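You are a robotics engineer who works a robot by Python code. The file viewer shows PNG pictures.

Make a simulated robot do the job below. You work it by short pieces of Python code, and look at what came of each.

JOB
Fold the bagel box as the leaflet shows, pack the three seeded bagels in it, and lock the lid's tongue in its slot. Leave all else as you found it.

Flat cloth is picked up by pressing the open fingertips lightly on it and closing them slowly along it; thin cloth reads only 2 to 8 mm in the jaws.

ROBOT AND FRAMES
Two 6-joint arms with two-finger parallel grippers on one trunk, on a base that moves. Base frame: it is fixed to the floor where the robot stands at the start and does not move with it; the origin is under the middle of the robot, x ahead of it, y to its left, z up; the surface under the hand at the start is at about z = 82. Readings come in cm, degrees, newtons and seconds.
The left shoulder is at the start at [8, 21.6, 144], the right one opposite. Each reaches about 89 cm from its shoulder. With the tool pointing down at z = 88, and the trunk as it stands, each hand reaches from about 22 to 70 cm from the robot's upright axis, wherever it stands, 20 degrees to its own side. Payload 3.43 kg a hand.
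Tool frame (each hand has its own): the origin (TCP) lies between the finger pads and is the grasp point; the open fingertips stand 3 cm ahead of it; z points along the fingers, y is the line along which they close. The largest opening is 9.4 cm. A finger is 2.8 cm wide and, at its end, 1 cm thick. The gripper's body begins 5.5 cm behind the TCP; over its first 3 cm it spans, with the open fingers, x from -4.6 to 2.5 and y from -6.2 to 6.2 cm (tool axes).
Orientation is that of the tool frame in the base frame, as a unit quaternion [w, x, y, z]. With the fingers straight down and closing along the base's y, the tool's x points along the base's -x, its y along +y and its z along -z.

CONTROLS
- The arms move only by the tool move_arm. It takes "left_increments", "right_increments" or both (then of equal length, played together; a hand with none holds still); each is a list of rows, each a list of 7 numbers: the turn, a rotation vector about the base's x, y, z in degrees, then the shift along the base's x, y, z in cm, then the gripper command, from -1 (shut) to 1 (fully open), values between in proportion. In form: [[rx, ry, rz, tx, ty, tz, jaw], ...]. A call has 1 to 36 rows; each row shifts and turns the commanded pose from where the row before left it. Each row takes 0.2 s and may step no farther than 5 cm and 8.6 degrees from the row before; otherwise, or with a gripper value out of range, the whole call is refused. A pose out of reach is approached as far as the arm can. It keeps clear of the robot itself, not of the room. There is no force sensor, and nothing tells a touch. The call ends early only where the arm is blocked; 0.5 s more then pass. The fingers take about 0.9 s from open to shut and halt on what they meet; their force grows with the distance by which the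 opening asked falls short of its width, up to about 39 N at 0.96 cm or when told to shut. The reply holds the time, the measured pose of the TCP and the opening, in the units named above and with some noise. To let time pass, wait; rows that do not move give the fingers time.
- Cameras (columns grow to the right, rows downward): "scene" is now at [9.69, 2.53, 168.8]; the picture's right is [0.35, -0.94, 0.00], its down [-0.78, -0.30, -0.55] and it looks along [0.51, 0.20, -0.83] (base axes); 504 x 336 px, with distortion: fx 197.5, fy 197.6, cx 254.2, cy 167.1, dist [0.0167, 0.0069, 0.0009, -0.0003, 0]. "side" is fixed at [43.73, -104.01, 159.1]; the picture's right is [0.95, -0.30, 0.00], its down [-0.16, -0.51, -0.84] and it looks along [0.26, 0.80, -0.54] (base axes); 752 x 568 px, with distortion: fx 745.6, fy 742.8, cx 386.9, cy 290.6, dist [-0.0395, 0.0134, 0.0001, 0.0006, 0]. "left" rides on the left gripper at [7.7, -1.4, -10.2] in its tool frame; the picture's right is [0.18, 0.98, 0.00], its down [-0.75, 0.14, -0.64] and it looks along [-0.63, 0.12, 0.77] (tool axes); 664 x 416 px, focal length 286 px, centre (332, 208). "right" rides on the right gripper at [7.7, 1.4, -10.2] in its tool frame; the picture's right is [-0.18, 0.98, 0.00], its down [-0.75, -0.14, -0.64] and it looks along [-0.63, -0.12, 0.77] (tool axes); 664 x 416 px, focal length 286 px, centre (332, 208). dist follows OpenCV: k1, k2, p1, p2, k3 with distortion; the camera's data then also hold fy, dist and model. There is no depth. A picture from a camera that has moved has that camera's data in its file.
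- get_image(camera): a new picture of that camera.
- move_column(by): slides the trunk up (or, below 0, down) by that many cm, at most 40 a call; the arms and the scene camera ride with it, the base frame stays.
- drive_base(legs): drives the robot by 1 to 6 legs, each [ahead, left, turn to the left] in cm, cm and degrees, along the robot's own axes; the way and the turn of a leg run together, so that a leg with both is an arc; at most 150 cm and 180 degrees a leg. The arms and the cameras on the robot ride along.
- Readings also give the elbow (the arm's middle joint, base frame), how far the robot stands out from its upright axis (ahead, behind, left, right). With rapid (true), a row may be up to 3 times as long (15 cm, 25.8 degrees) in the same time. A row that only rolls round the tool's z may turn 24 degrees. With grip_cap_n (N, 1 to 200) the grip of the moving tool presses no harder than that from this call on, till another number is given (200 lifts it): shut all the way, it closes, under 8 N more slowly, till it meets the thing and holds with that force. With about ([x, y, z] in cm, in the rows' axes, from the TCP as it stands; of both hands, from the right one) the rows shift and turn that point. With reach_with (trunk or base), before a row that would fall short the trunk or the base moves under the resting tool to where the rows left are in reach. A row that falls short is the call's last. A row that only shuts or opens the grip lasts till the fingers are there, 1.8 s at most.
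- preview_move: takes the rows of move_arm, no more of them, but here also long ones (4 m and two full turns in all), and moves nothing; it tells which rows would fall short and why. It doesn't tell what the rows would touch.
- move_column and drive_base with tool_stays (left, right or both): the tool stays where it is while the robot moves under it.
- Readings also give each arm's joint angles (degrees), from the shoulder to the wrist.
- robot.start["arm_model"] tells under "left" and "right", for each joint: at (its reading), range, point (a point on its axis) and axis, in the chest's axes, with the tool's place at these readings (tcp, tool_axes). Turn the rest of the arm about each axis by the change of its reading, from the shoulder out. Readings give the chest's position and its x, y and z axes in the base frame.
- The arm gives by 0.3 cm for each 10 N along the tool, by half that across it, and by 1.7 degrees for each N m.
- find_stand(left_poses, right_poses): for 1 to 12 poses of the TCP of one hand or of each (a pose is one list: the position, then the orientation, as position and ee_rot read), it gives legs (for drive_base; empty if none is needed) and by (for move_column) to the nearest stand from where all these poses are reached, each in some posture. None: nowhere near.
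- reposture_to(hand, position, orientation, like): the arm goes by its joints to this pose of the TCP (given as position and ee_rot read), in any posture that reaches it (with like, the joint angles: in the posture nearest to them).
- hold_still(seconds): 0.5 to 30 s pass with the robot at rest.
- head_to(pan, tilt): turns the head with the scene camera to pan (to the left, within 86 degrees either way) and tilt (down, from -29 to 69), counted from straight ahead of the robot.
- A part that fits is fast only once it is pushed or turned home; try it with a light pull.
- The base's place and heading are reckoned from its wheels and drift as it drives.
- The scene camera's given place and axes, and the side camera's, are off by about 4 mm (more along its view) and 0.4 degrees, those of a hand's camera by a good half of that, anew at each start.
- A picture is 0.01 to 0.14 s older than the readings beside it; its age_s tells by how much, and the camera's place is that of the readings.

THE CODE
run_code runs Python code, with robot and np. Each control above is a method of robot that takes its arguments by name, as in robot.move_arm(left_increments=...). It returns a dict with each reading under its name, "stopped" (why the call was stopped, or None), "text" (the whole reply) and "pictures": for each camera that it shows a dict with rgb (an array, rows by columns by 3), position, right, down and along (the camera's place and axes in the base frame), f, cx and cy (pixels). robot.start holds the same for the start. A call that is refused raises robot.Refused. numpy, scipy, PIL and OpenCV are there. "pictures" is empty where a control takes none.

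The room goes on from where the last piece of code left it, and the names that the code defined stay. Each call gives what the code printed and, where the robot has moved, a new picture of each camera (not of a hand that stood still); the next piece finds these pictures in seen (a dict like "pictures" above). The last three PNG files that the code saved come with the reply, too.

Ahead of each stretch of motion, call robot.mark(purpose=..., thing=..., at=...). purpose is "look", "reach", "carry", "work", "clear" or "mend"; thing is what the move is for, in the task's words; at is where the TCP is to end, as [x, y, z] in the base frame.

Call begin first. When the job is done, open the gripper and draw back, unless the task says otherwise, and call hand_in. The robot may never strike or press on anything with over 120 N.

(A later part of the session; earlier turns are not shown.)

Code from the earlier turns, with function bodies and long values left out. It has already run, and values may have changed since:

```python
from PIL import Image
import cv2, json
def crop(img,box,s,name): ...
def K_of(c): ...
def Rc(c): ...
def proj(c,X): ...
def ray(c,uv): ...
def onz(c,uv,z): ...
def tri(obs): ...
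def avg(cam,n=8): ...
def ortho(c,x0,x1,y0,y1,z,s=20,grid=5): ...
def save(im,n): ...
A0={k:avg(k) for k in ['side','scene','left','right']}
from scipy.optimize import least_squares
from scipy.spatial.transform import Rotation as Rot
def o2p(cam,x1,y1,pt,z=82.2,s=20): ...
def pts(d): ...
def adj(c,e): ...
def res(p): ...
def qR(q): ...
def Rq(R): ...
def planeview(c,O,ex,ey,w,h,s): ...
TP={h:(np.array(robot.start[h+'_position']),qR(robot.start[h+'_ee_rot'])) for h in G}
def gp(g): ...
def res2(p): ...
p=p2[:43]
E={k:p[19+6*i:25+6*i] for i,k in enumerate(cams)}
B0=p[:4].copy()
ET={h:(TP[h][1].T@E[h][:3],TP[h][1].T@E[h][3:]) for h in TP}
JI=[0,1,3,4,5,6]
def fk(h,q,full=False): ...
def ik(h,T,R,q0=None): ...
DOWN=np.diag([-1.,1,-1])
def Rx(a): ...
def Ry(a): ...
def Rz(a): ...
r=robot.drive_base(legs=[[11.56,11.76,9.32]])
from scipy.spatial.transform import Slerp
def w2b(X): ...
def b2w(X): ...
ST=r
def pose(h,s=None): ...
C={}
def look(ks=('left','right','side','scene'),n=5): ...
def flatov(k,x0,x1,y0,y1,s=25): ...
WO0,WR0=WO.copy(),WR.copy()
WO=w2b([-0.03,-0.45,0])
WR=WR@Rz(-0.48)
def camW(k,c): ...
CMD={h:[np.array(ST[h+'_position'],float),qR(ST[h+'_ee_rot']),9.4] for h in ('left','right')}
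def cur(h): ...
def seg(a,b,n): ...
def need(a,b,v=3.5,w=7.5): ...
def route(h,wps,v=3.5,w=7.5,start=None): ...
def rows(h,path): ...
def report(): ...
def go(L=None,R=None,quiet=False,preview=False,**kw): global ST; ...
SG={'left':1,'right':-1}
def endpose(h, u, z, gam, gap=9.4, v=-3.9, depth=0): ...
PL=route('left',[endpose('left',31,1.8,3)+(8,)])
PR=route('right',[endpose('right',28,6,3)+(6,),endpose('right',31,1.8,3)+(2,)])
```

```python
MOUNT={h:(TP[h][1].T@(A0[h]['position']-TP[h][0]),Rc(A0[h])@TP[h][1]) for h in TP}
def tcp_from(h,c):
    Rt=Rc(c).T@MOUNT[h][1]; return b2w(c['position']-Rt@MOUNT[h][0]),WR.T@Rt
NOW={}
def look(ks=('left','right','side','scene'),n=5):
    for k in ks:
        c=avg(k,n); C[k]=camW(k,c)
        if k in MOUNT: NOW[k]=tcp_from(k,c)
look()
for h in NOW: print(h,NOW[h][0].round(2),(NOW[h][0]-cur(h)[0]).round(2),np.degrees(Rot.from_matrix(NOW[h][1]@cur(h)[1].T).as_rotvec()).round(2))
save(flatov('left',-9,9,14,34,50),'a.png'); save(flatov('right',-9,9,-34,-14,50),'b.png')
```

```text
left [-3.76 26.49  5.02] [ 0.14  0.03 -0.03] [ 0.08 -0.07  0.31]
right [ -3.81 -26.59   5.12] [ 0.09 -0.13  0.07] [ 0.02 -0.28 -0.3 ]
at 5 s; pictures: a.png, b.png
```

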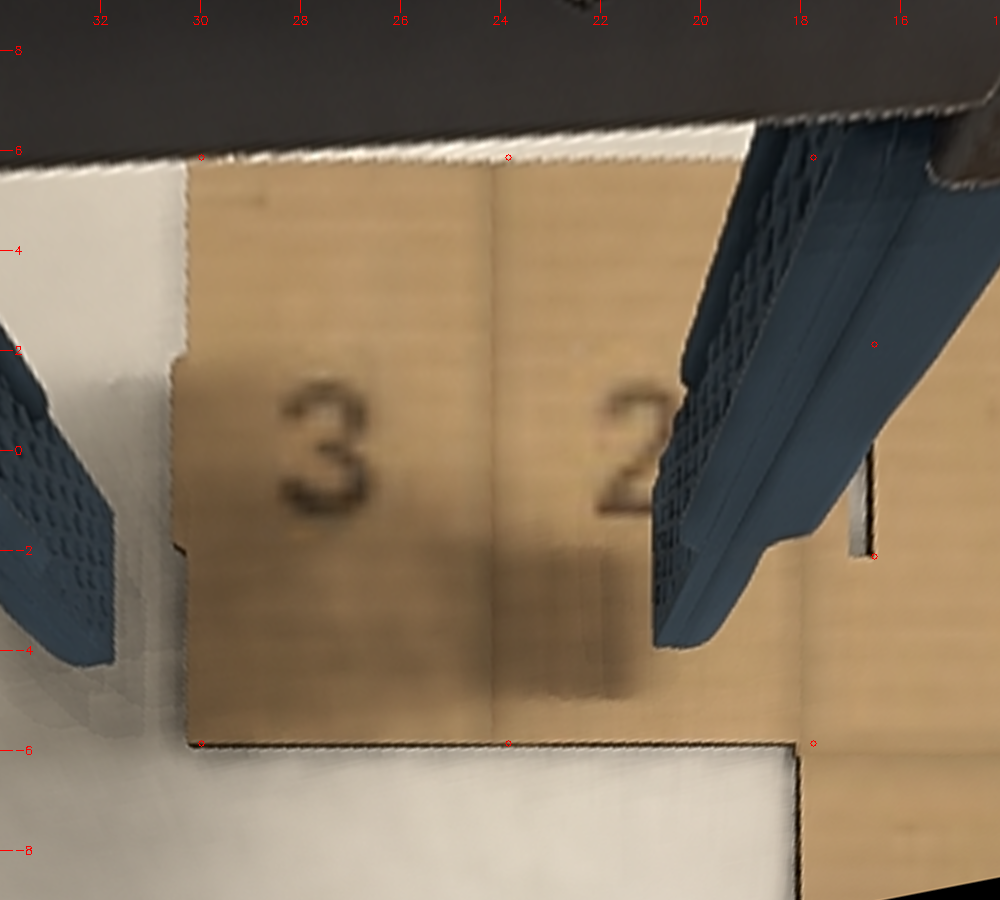

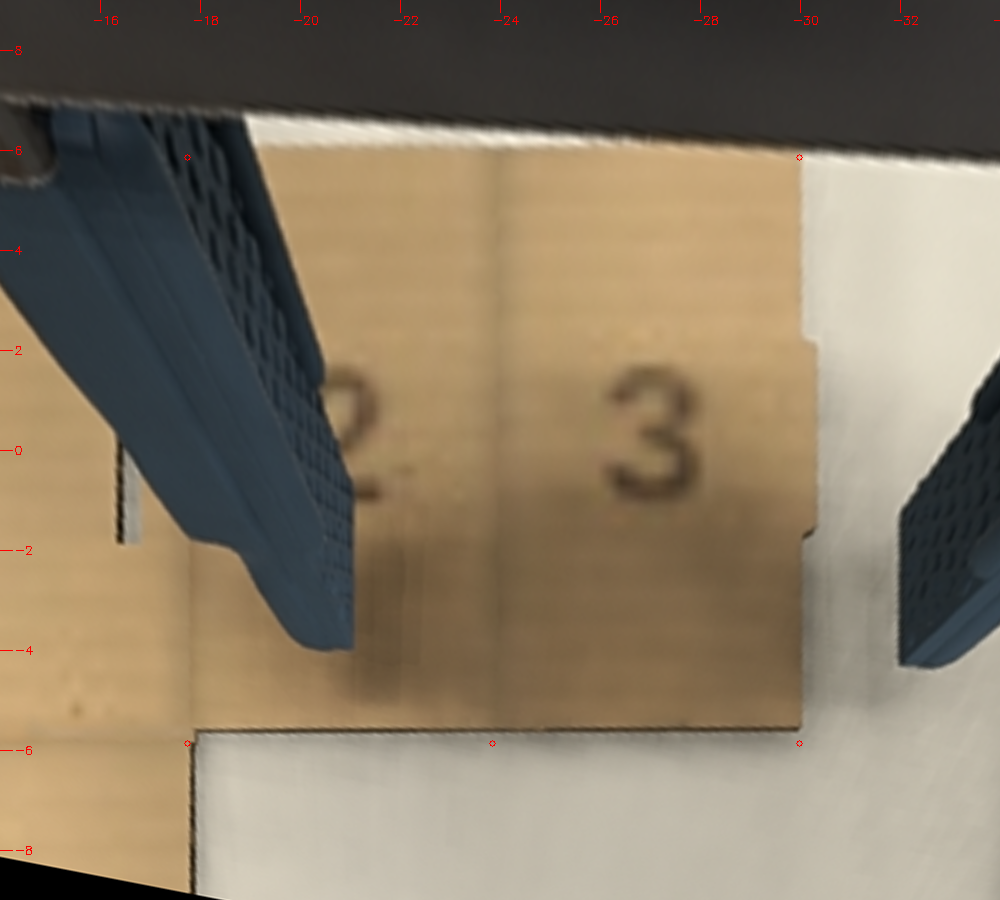

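```python
WO=w2b([0.11,0.11,0]); WR=WR@Rz(0.3)
robot.mark(purpose='reach',thing='tips of the end flaps',at=list(w2b(endpose('left',30.7,0,3)[0])))
go(route('left',[endpose('left',30.7,0.5,3)+(1,),endpose('left',30.7,-0.2,3)+(2,)]),route('right',[endpose('right',30.7,0.5,3)+(1,),endpose('right',30.7,-0.2,3)+(2,)]))
def now(ks=('left','right','side','scene'),n=5):
    look(ks,n)
    for h in NOW:
        x,R=NOW[h]; g=ST[h+'_finger_gap']; s=SG[h]
        print(h,'tcp',x.round(2),'err',(x-cur(h)[0]).round(2),'rot',np.degrees(Rot.from_matrix(R@cur(h)[1].T).as_rotvec()).round(2),'tip+y',(x+R@[0,g/2,3]).round(2),'tip-y',(x+R@[0,-g/2,3]).round(2))
now()
save(flatov('left',-9,9,14,34,50),'a.png'); save(flatov('right',-9,9,-34,-14,50),'b.png')
```

```text
t 5.5 chest [10.54, 12.56, 143.93]
left at [-3.97 25.96  3.38] err [-0.07 -0.21  0.34] rot err [ 0.5 -0.  -0.1] gap 9.36 / 9.4 q [7.1, 14.9, 0.0, 74.1, 2.6, -89.3, -7.0]
right at [ -4.1  -26.24   3.32] err [-0.2  -0.08  0.28] rot err [-0.1 -0.2 -0.1] gap 9.37 / 9.4 q [7.2, 14.9, 0.0, 74.2, 2.8, -89.3, -7.3]
left tcp [-3.89 26.12  3.23] err [ 0.01 -0.04  0.19] rot [ 0.38 -0.15 -0.03] tip+y [-3.880e+00  3.066e+01  2.000e-02] tip-y [-3.89 21.31  0.45]
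right tcp [ -3.99 -26.31   3.1 ] err [-0.09 -0.15  0.06] rot [-0.1  -0.38 -0.2 ] tip+y [ -3.95 -21.48   0.34] tip-y [ -3.98 -30.84  -0.13]
at 6 s; pictures: scene, right, left, side, a.png, b.png
```

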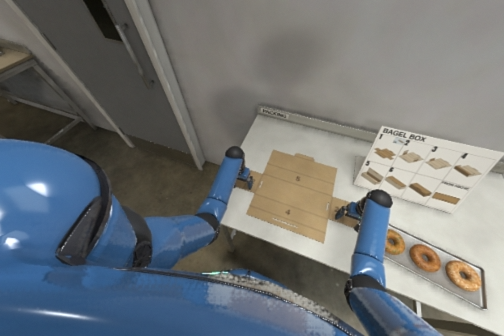

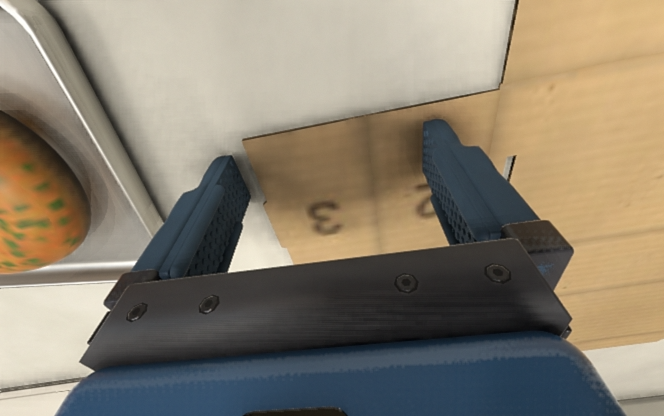

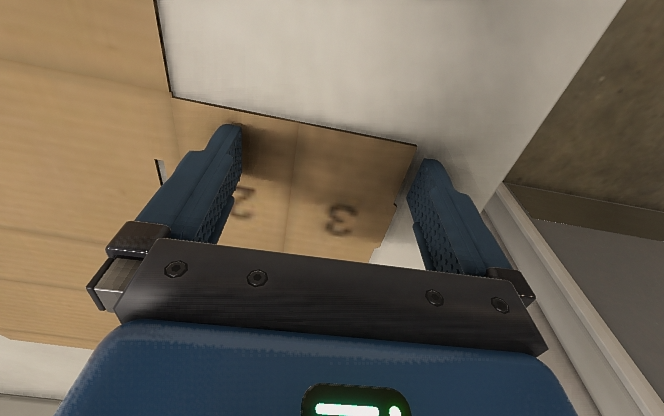

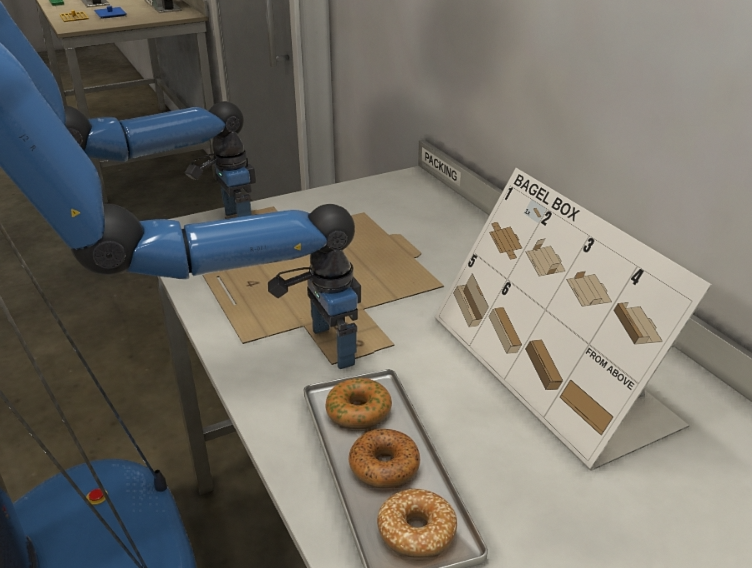

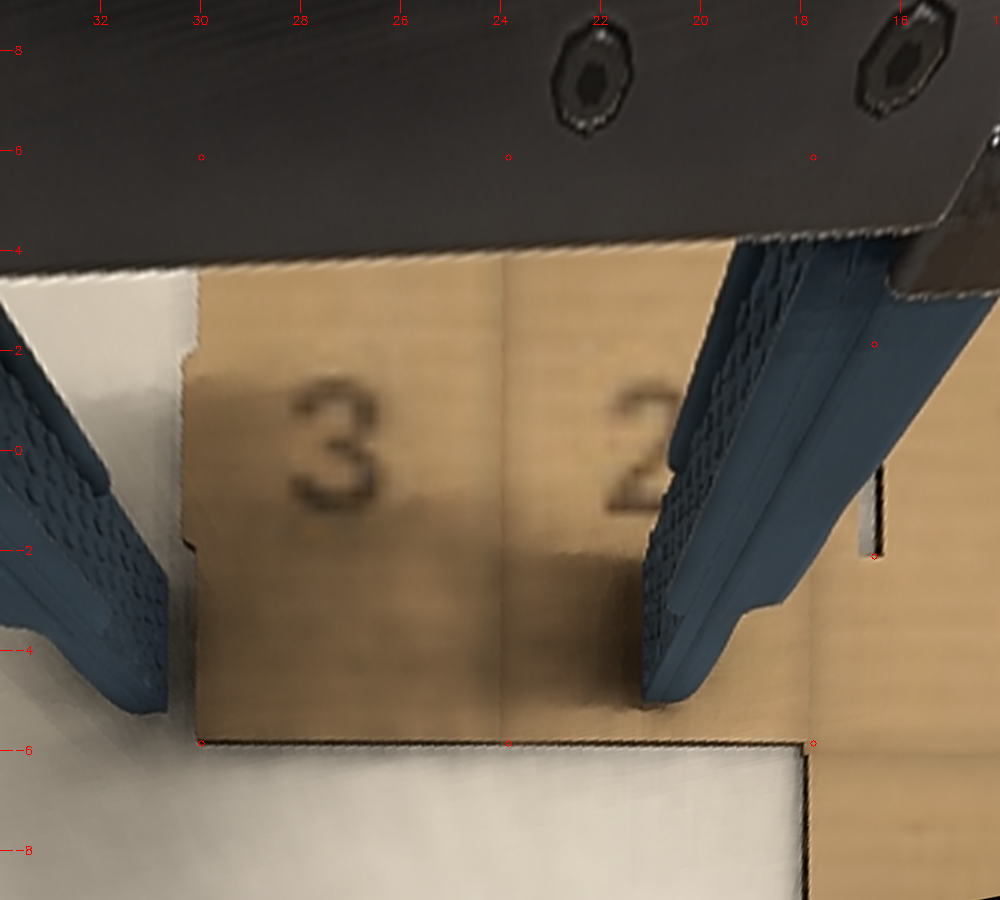

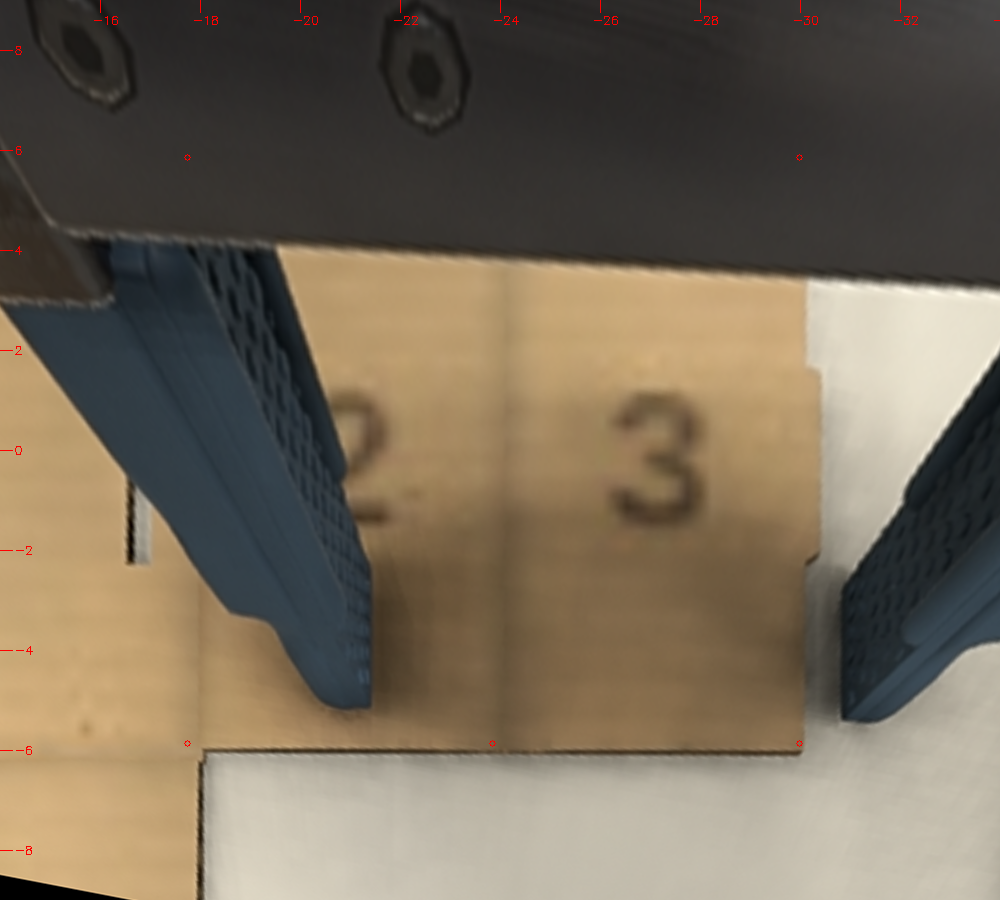

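```python
for h in ('left','right'):
    print(h,MOUNT[h][0].round(2))
    xs=[tcp_from(h,robot.get_image(camera=h)['pictures'][h]) for i in range(6)]
    print(np.array([np.r_[x,np.degrees(Rot.from_matrix(R@cur(h)[1].T).as_rotvec())] for x,R in xs]).round(2))
    print('from move pics',tcp_from(h,ST['pictures'][h])[0].round(2), pose(h)[0].round(2))
    q=np.array(ST[h+'_joint angles'])[JI]; x,R=fk(h,q); print('fk',b2w(np.array(ST['chest position'])+np.array(ST['chest axes']).T@x).round(2))
print(ST['text'])
```

```text
left [  7.71  -1.3  -10.26]
[[-3.89 26.12  3.23  0.38 -0.15 -0.03]
 [-3.89 26.12  3.23  0.38 -0.15 -0.03]
 [-3.89 26.12  3.23  0.38 -0.15 -0.03]
 [-3.89 26.12  3.23  0.38 -0.15 -0.03]
 [-3.89 26.12  3.23  0.38 -0.15 -0.03]
 [-3.89 26.12  3.23  0.38 -0.15 -0.03]]
Traceback (most recent call last):
  File "code14", line 6, in <module>
    print('from move pics',tcp_from(h,ST['pictures'][h])[0].round(2), pose(h)[0].round(2))
                                      ~~~~~~~~~~~~~~^^^
KeyError: 'left'
at 6 s; pictures: none, as the robot has not moved
```

```python
WO=w2b([0,0.07,0])
robot.mark(purpose='work',thing='end flaps of the box',at=list(w2b(endpose('left',29.85,0,3)[0])))
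go(*[route(h,[endpose(h,30.2,-0.08,3)+(1,),endpose(h,29.85,-0.08,3)+(2,)]) for h in ('left','right')])
now()
save(flatov('left',-9,9,14,34,50),'a.png'); save(flatov('right',-9,9,-34,-14,50),'b.png')
```

```text
t 6.6 chest [10.69, 12.64, 144.0]
left at [-3.91 25.32  3.35] err [-0.01  0.01  0.19] rot err [ 0.7 -0.  -0.1] gap 9.42 / 9.4 q [6.2, 14.6, 0.0, 74.6, 2.3, -89.5, -6.2]
right at [ -3.95 -25.37   3.37] err [-0.05 -0.05  0.21] rot err [-0.4 -0.1 -0.2] gap 9.39 / 9.4 q [6.0, 14.7, 0.0, 74.6, 2.6, -89.4, -6.1]
left tcp [-3.98 25.44  3.31] err [-0.08  0.13  0.15] rot [ 0.7  -0.03 -0.03] tip+y [-3.98 30.03  0.12] tip-y [-3.98 20.62  0.5 ]
right tcp [ -4.03 -25.32   3.11] err [-0.13 -0.01 -0.06] rot [-0.32 -0.31 -0.18] tip+y [ -4.   -20.49   0.33] tip-y [ -4.03 -29.87  -0.11]
at 7 s; pictures: scene, right, left, side, a.png, b.png
```

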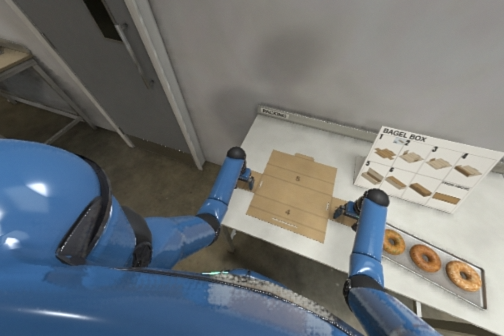

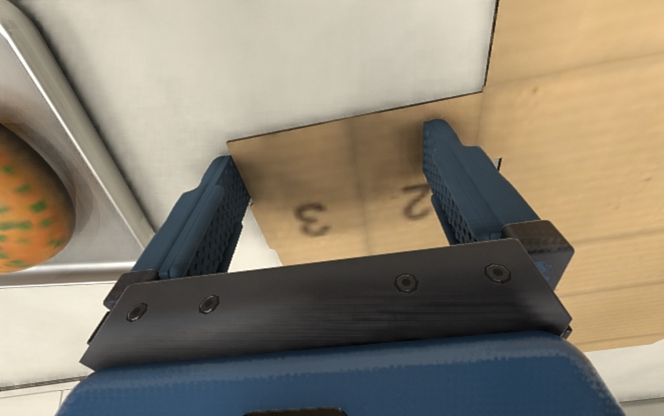

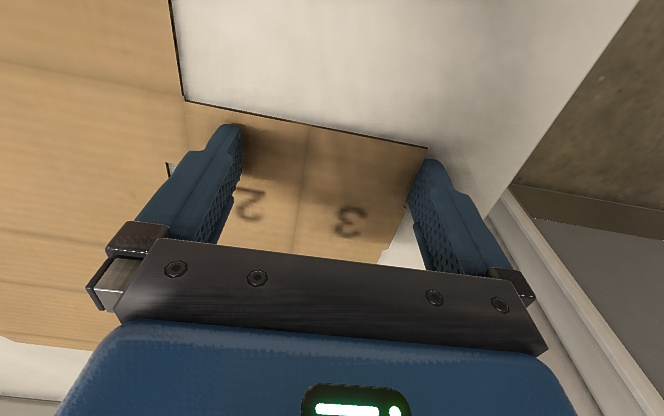

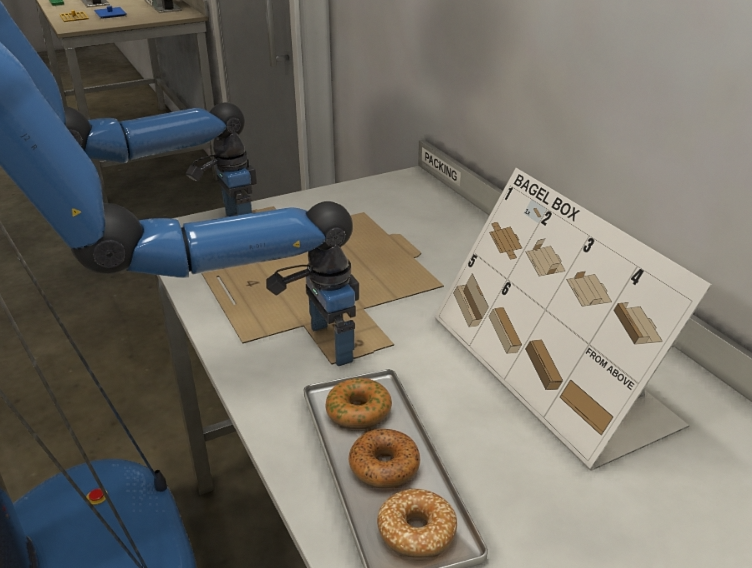

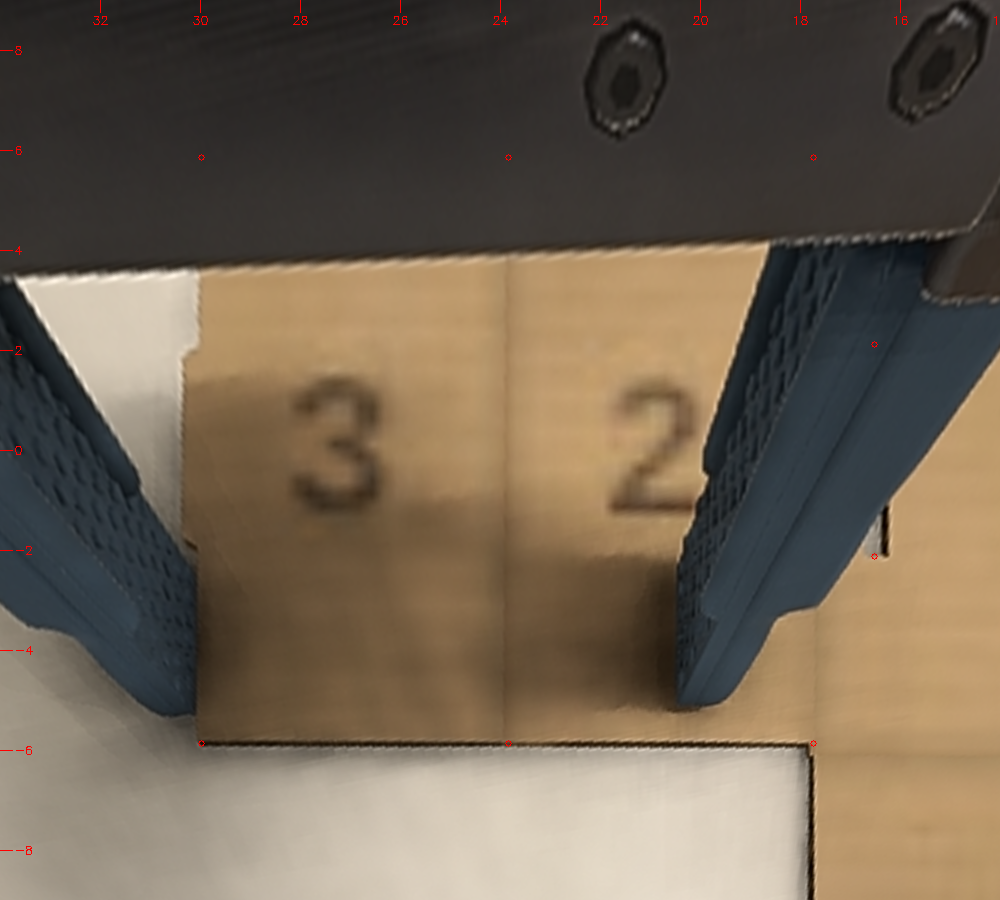

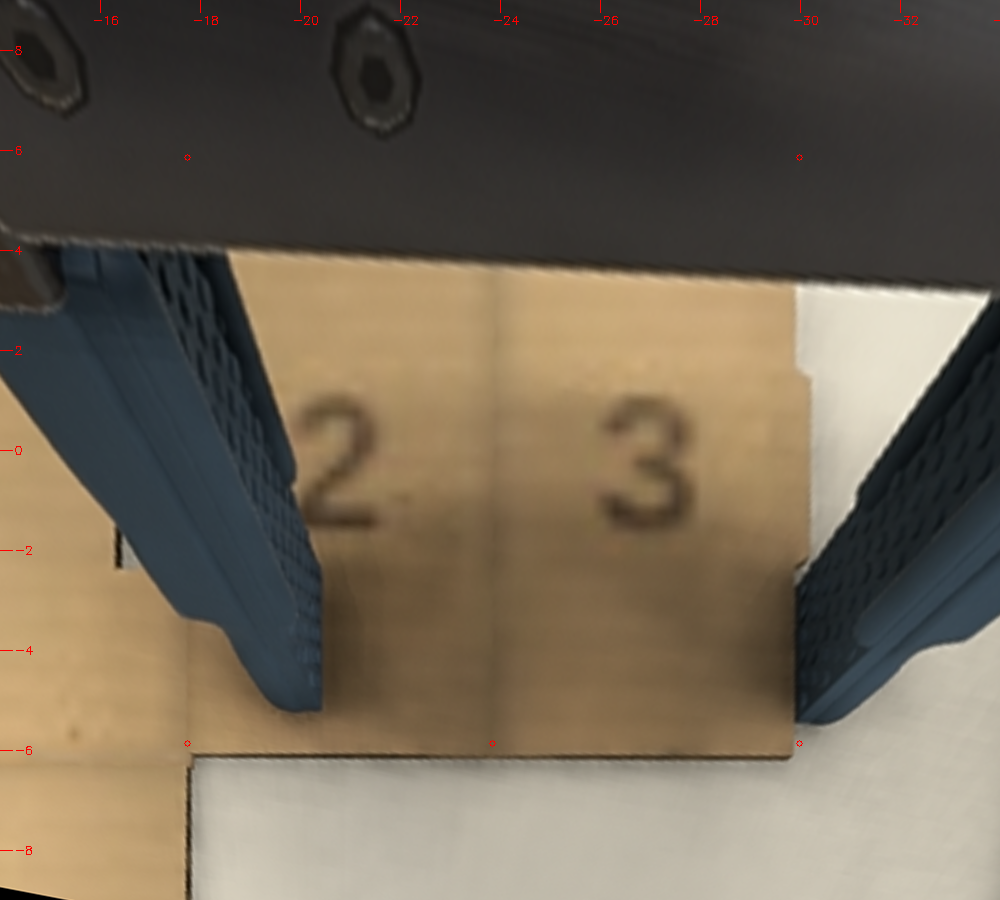

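```python
def arc3(h,a,pre):
    r=6.16-pre; return endpose(h,23.84+r*np.cos(np.radians(a)),0.05+r*np.sin(np.radians(a)),3)
As=[2,5,9,14,20,27,34,41,48,55]; pre=[.18,.2,.22,.25,.27,.28,.28,.28,.28,.28]
robot.mark(purpose='work',thing='end flaps of the box',at=list(w2b(arc3('left',55,.28)[0])))
go(*[[arc3(h,a,q) for a,q in zip(As,pre)] for h in ('left','right')])
now()
def profile(k,v,u0,u1,z0,z1,s=45,step=2):
    im=planeview(C[k],[v,u0,z1],[0,-1,0],[0,0,-1],u0-u1,z1-z0,s); im=np.clip(255*(im/255.)**0.75,0,255).astype(np.uint8)
    for u in np.arange(np.ceil(u1/step)*step,u0,step):
        q=int(round((u0-u)*s)); cv2.line(im,(q,0),(q,im.shape[0]),(80,200,80),1); cv2.putText(im,'%g'%u,(q+2,12),0,.45,(255,0,0),1)
    for z in np.arange(np.ceil(z0/step)*step,z1,step):
        q=int(round((z1-z)*s)); cv2.line(im,(0,q),(im.shape[1],q),(80,200,80),1); cv2.putText(im,'%g'%z,(2,q-2),0,.45,(255,0,0),1)
    return im
save(np.hstack([profile('left',-5.85,33,13,-2,12,38),profile('right',-5.85,-13,-33,-2,12,38)]),'a.png')
crop(C['side']['rgb'],(170,150,460,380),4,'b.png')
```

```text
t 9.2 chest [10.79, 12.64, 143.96]
left at [-3.89 22.64  8.05] err [ 0.01 -0.03 -0.06] rot err [ 0.  -0.1  0. ] gap 9.42 / 9.4 q [2.9, 13.8, 0.0, 84.5, 3.0, -98.4, -2.3]
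right at [ -3.86 -22.57   8.07] err [ 0.04  0.11 -0.04] rot err [-0.  -0.1 -0.1] gap 9.39 / 9.4 q [2.5, 14.0, 0.0, 84.5, 3.0, -98.4, -2.2]
left tcp [-4.04 22.59  7.99] err [-0.14 -0.08 -0.12] rot [ 0.07  0.   -0.11] tip+y [-4.03 27.14  4.75] tip-y [-4.05 17.73  5.23]
right tcp [ -3.74 -22.69   8.08] err [ 0.16 -0.01 -0.03] rot [ 0.04 -0.31 -0.18] tip+y [ -3.71 -17.84   5.33] tip-y [ -3.74 -27.22   4.84]
at 9 s; pictures: scene, right, left, side, a.png, b.png
```

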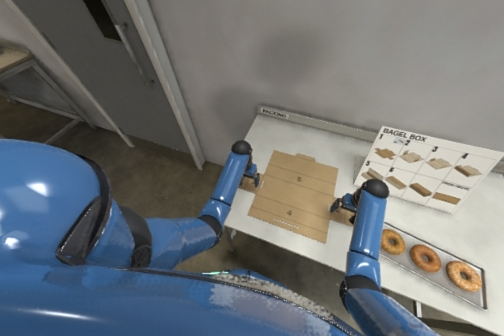

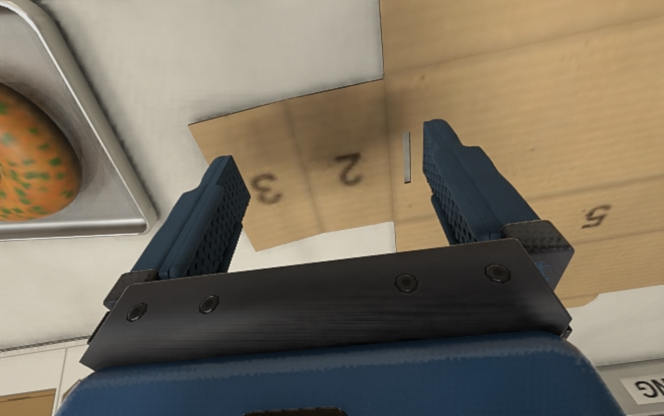

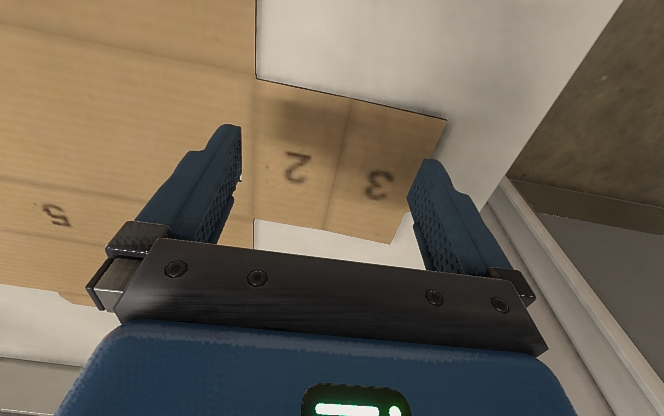

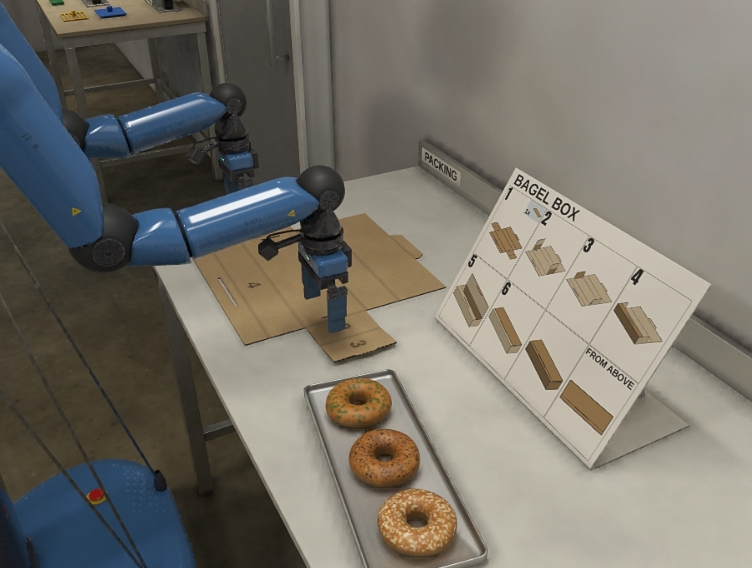

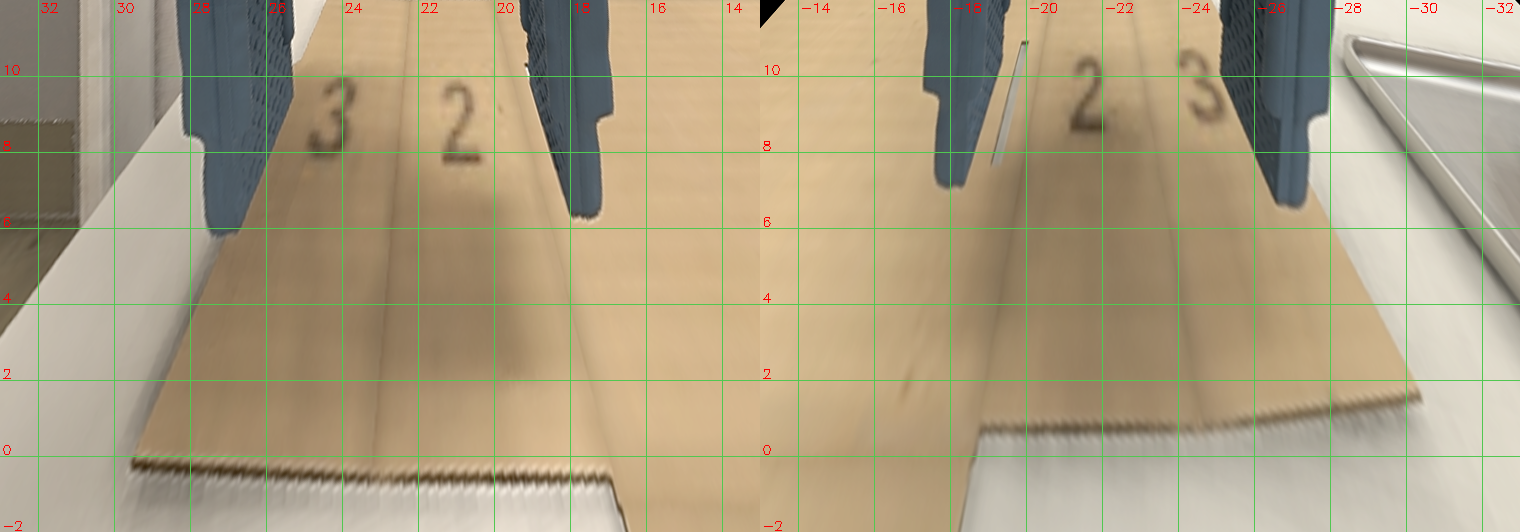

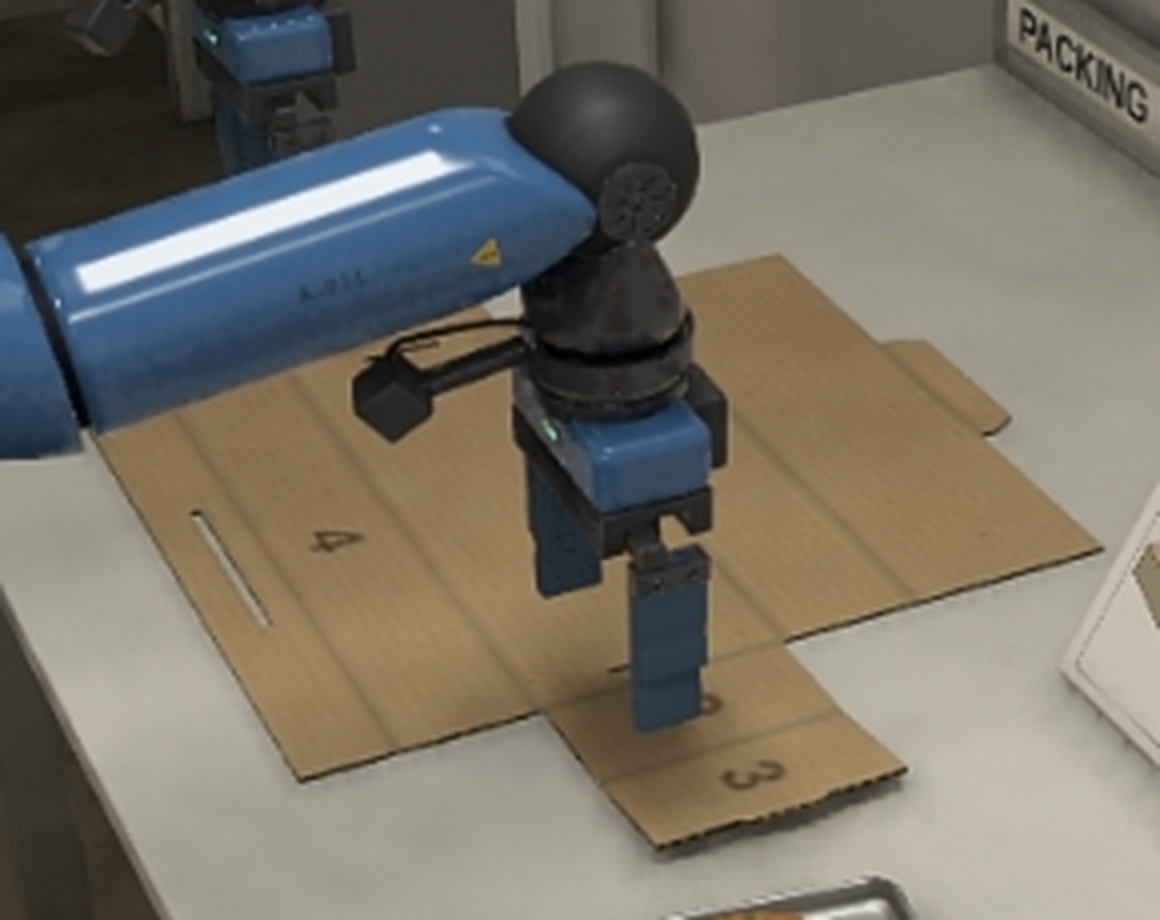

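```python
Lh,Wf,We=17.75,6.08,5.85; h2,h3,h4,led,h5,lid,tl=6.09,6.14,6.48,4.54,6.98,10.18,2.36
S=dict(x=0.,y=-0.7,yaw=1.,z=0.,L2=0.,L3=4.,R2=0.,R3=8.,F1=0.,F2=0.,B1=0.,B2=0.,B3=0.)
def chain(o,angs,ls):
    P=[np.array([o,0.2])]; a=0
    for t,l in zip(angs,ls): a+=np.radians(t); P.append(P[-1]+l*np.array([np.cos(a),np.sin(a)]))
    return P
def model(S):
    Q={}; Ed=[]
    for n,s in (('L',1),('R',-1)):
        P=chain(Lh,[S[n+'2'],S[n+'3'],0],[h2,h3,.27])
        for m,q in zip('IMO',P):
            Q[n+m+'F']=(-We,s*q[0],q[1]); Q[n+m+'B']=(We,s*q[0],q[1]); Ed.append((n+m+'F',n+m+'B'))
        for e in 'FB': Ed+=[(n+'I'+e,n+'M'+e),(n+'M'+e,n+'O'+e)]
        Q[n+'TF']=(-1.87,s*P[3][0],P[3][1]); Q[n+'TB']=(1.87,s*P[3][0],P[3][1]); Ed.append((n+'TF',n+'TB'))
        for e,v in (('F',-2.13),('B',2.13)):
            Q[n+'s'+e+'i']=(v,s*16.3,.2); Q[n+'s'+e+'o']=(v,s*16.75,.2)
        Ed+=[(n+'sFi',n+'sBi'),(n+'sFo',n+'sBo')]
    P=chain(Wf,[S['F1'],S['F2']],[h4,led])
    for i,q in enumerate(P):
        Q['F%dL'%i]=(-q[0],Lh,q[1]); Q['F%dR'%i]=(-q[0],-Lh,q[1]); Ed.append(('F%dL'%i,'F%dR'%i))
        if i: Ed+=[('F%d%s'%(i-1,e),'F%d%s'%(i,e)) for e in 'LR']
    for m,d in (('a',1.78),('b',2.28)):
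        q=P[1]+(P[2]-P[1])*d/led; Q['S'+m+'L']=(-q[0],5.68,q[1]); Q['S'+m+'R']=(-q[0],-5.68,q[1]); Ed.append(('S'+m+'L','S'+m+'R'))
    P=chain(Wf,[S['B1'],S['B2'],S['B3']],[h5,lid,tl])
    for i,q in enumerate(P[:3]):
        Q['B%dL'%i]=(q[0],Lh,q[1]); Q['B%dR'%i]=(q[0],-Lh,q[1]); Ed.append(('B%dL'%i,'B%dR'%i))
        if i: Ed+=[('B%d%s'%(i-1,e),'B%d%s'%(i,e)) for e in 'LR']
    for e,s in (('L',1),('R',-1)):
        Q['T0'+e]=(P[2][0],s*5.56,P[2][1]); Q['T1'+e]=(P[3][0],s*4.63,P[3][1]); Ed.append(('T0'+e,'T1'+e))
    Ed.append(('T1L','T1R'))
    R=Rz(S['yaw']); o=np.array([S['x'],S['y'],S['z']])
    return {k:R@np.array(v)+o for k,v in Q.items()},Ed
def view(k,box=None,s=2,ov=True,S_=None,ticks=True,gam=0.85):
    c=C[k]; H_,W_=c['rgb'].shape[:2]; box=box or (0,0,W_,H_)
    im=np.array(Image.fromarray(c['rgb']).crop(box).resize((int((box[2]-box[0])*s),int((box[3]-box[1])*s)),Image.BICUBIC))
    im=np.clip(255*(im/255.)**gam,0,255).astype(np.uint8)
    if ov:
        Q,Ed=model(S_ or S)
        for a,b in Ed:
            X=Q[a]+np.linspace(0,1,max(3,int(np.linalg.norm(Q[a]-Q[b])*3)))[:,None]*(Q[b]-Q[a])
            X=X[(X-c['position'])@c['along']>1]
            if len(X)==0: continue
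            for q in (proj(c,X)+.5-box[:2])*s-.5:
                if abs(q).max()<5000: cv2.circle(im,(int(round(q[0]*4)),int(round(q[1]*4))),4,(255,0,0),-1,cv2.LINE_AA,2)
    VW[k]=(box,s); return im
VW={}
def fit(obs,free,S0=None,prior={}):
    # obs: (camera, point name, (col,row) in the last view of that camera); name 'a-b' means a point on that edge
    S1=dict(S0 or S)
    def f(x):
        S1.update(zip(free,x)); Q,_=model(S1); r=[]
        for k,n,q in obs:
            box,s=VW[k]; uv=(np.array(q)+.5)/s+box[:2]-.5
            if '-' in n:
                a,b=n.split('-'); nn=np.cross(Q[a]-C[k]['position'],Q[b]-C[k]['position']); r.append(C[k]['f']*ray(C[k],uv)[0]@nn/np.linalg.norm(nn))
            else: r+=list(proj(C[k],Q[n])[0]-uv)
        return r+[(S1[k]-m)/sg for k,(m,sg) in prior.items()]
    s=least_squares(f,[S1[k] for k in free]); f(s.x)
    print({k:round(float(S1[k]),2) for k in free},'res',s.fun.round(1)); return S1
save(view('left',(200,40,480,270),5),'a.png'); save(view('right',(160,40,440,270),5),'b.png'); save(view('side',(180,190,460,380),5),'c.png')
```

```text
at 9 s; pictures: a.png, b.png, c.png
```

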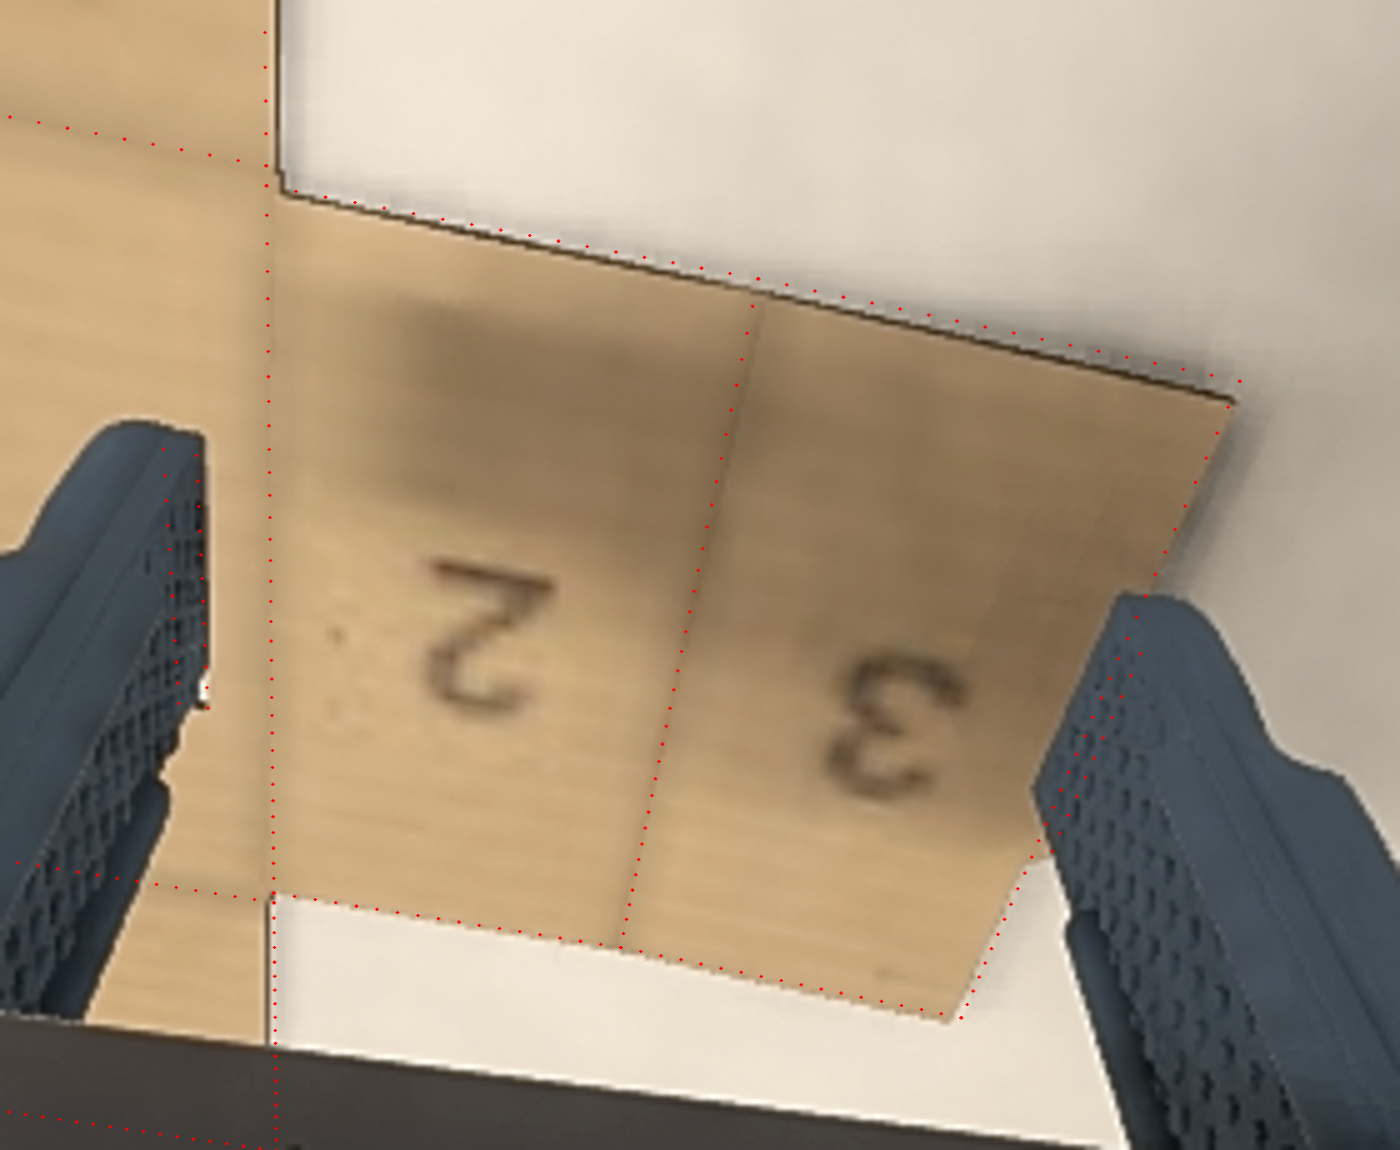

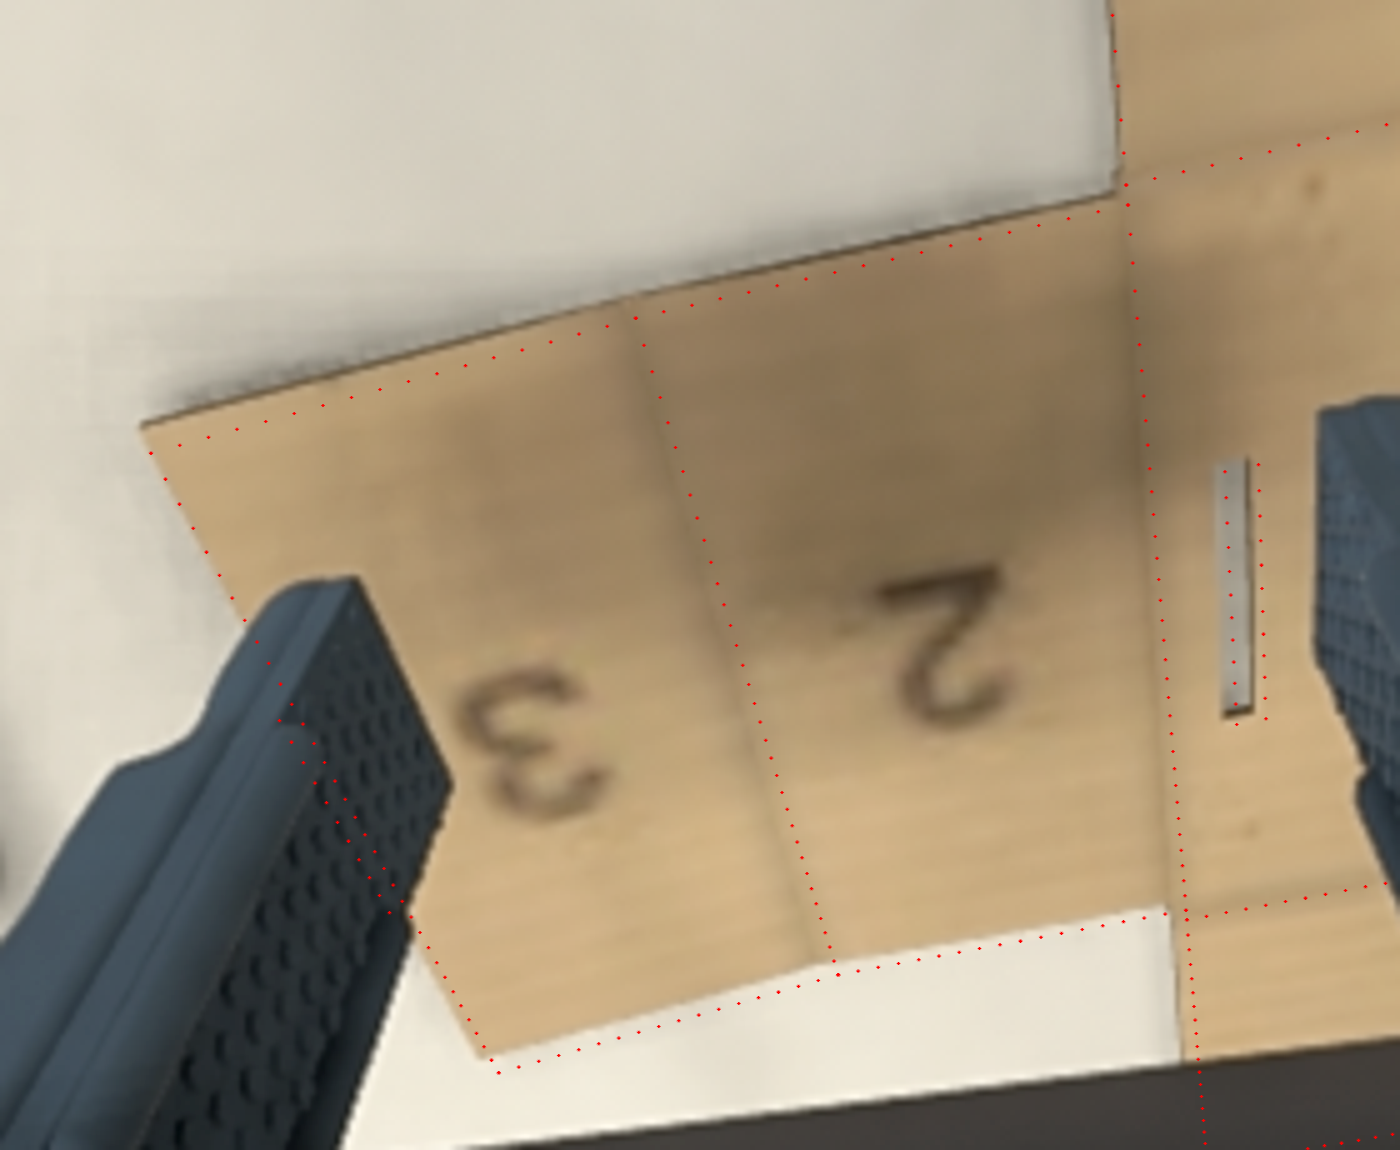

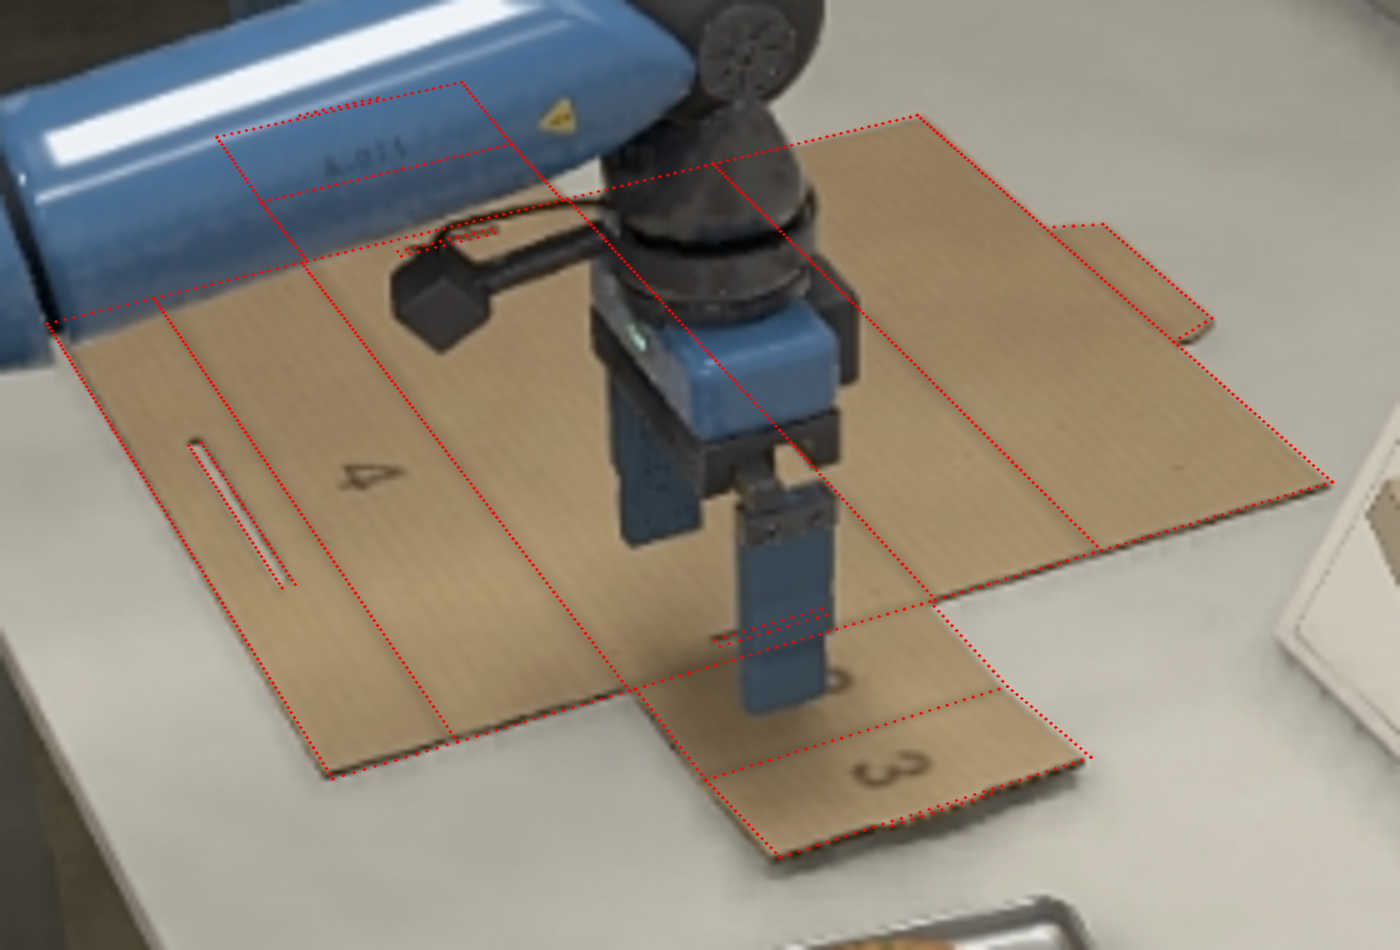

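```python
o=[('left','LOF',(1236,404)),('left','LOB',(952,1023)),('left','LMF',(766,297)),('left','LMB',(622,947)),('left','LIB',(271,892)),('left','LIF',(277,194)),
('right','ROF',(142,430)),('right','ROB',(485,1059)),('right','RMF',(627,302)),('right','RMB',(818,965)),('right','RIB',(1169,906)),('right','RIF',(1122,193))]
S=fit(o,['x','y','yaw','L3','R3'])
fit(o[:6],['x','y','yaw','z','L3']); fit(o[6:],['x','y','yaw','z','R3']);
Q,_=model(S); print(Q['LOF'],Q['ROF'])
```

```text
{'x': -0.03, 'y': -0.74, 'yaw': 0.52, 'L3': 4.48, 'R3': 7.28} res [-0.5 -0.9  0.1  0.8 -2.  -0.9 -1.6  1.2 -0.5  1.  -2.   0.4 -0.2 -0.2
  0.6  0.1  0.7 -0.5  2.4  0.2  2.2 -0.6  1.1 -0.8]
{'x': -0.13, 'y': -0.65, 'yaw': 0.15, 'z': -0.14, 'L3': 4.21} res [ 0.1 -0.3  0.1  0.2 -0.3 -0.6 -1.1  0.6  0.4  0.   0.6  0.3]
{'x': 0.2, 'y': -0.84, 'yaw': 0.13, 'z': -0.14, 'R3': 7.93} res [-0.4 -0.1 -0.7 -0.1  0.2 -0.1  1.  -0.1  0.3 -0.5 -0.3  0.6]
[-6.14883474 29.17061035  0.67946264] [ -5.60427299 -30.71872405   0.97761886]
at 9 s; pictures: none, as the robot has not moved
```

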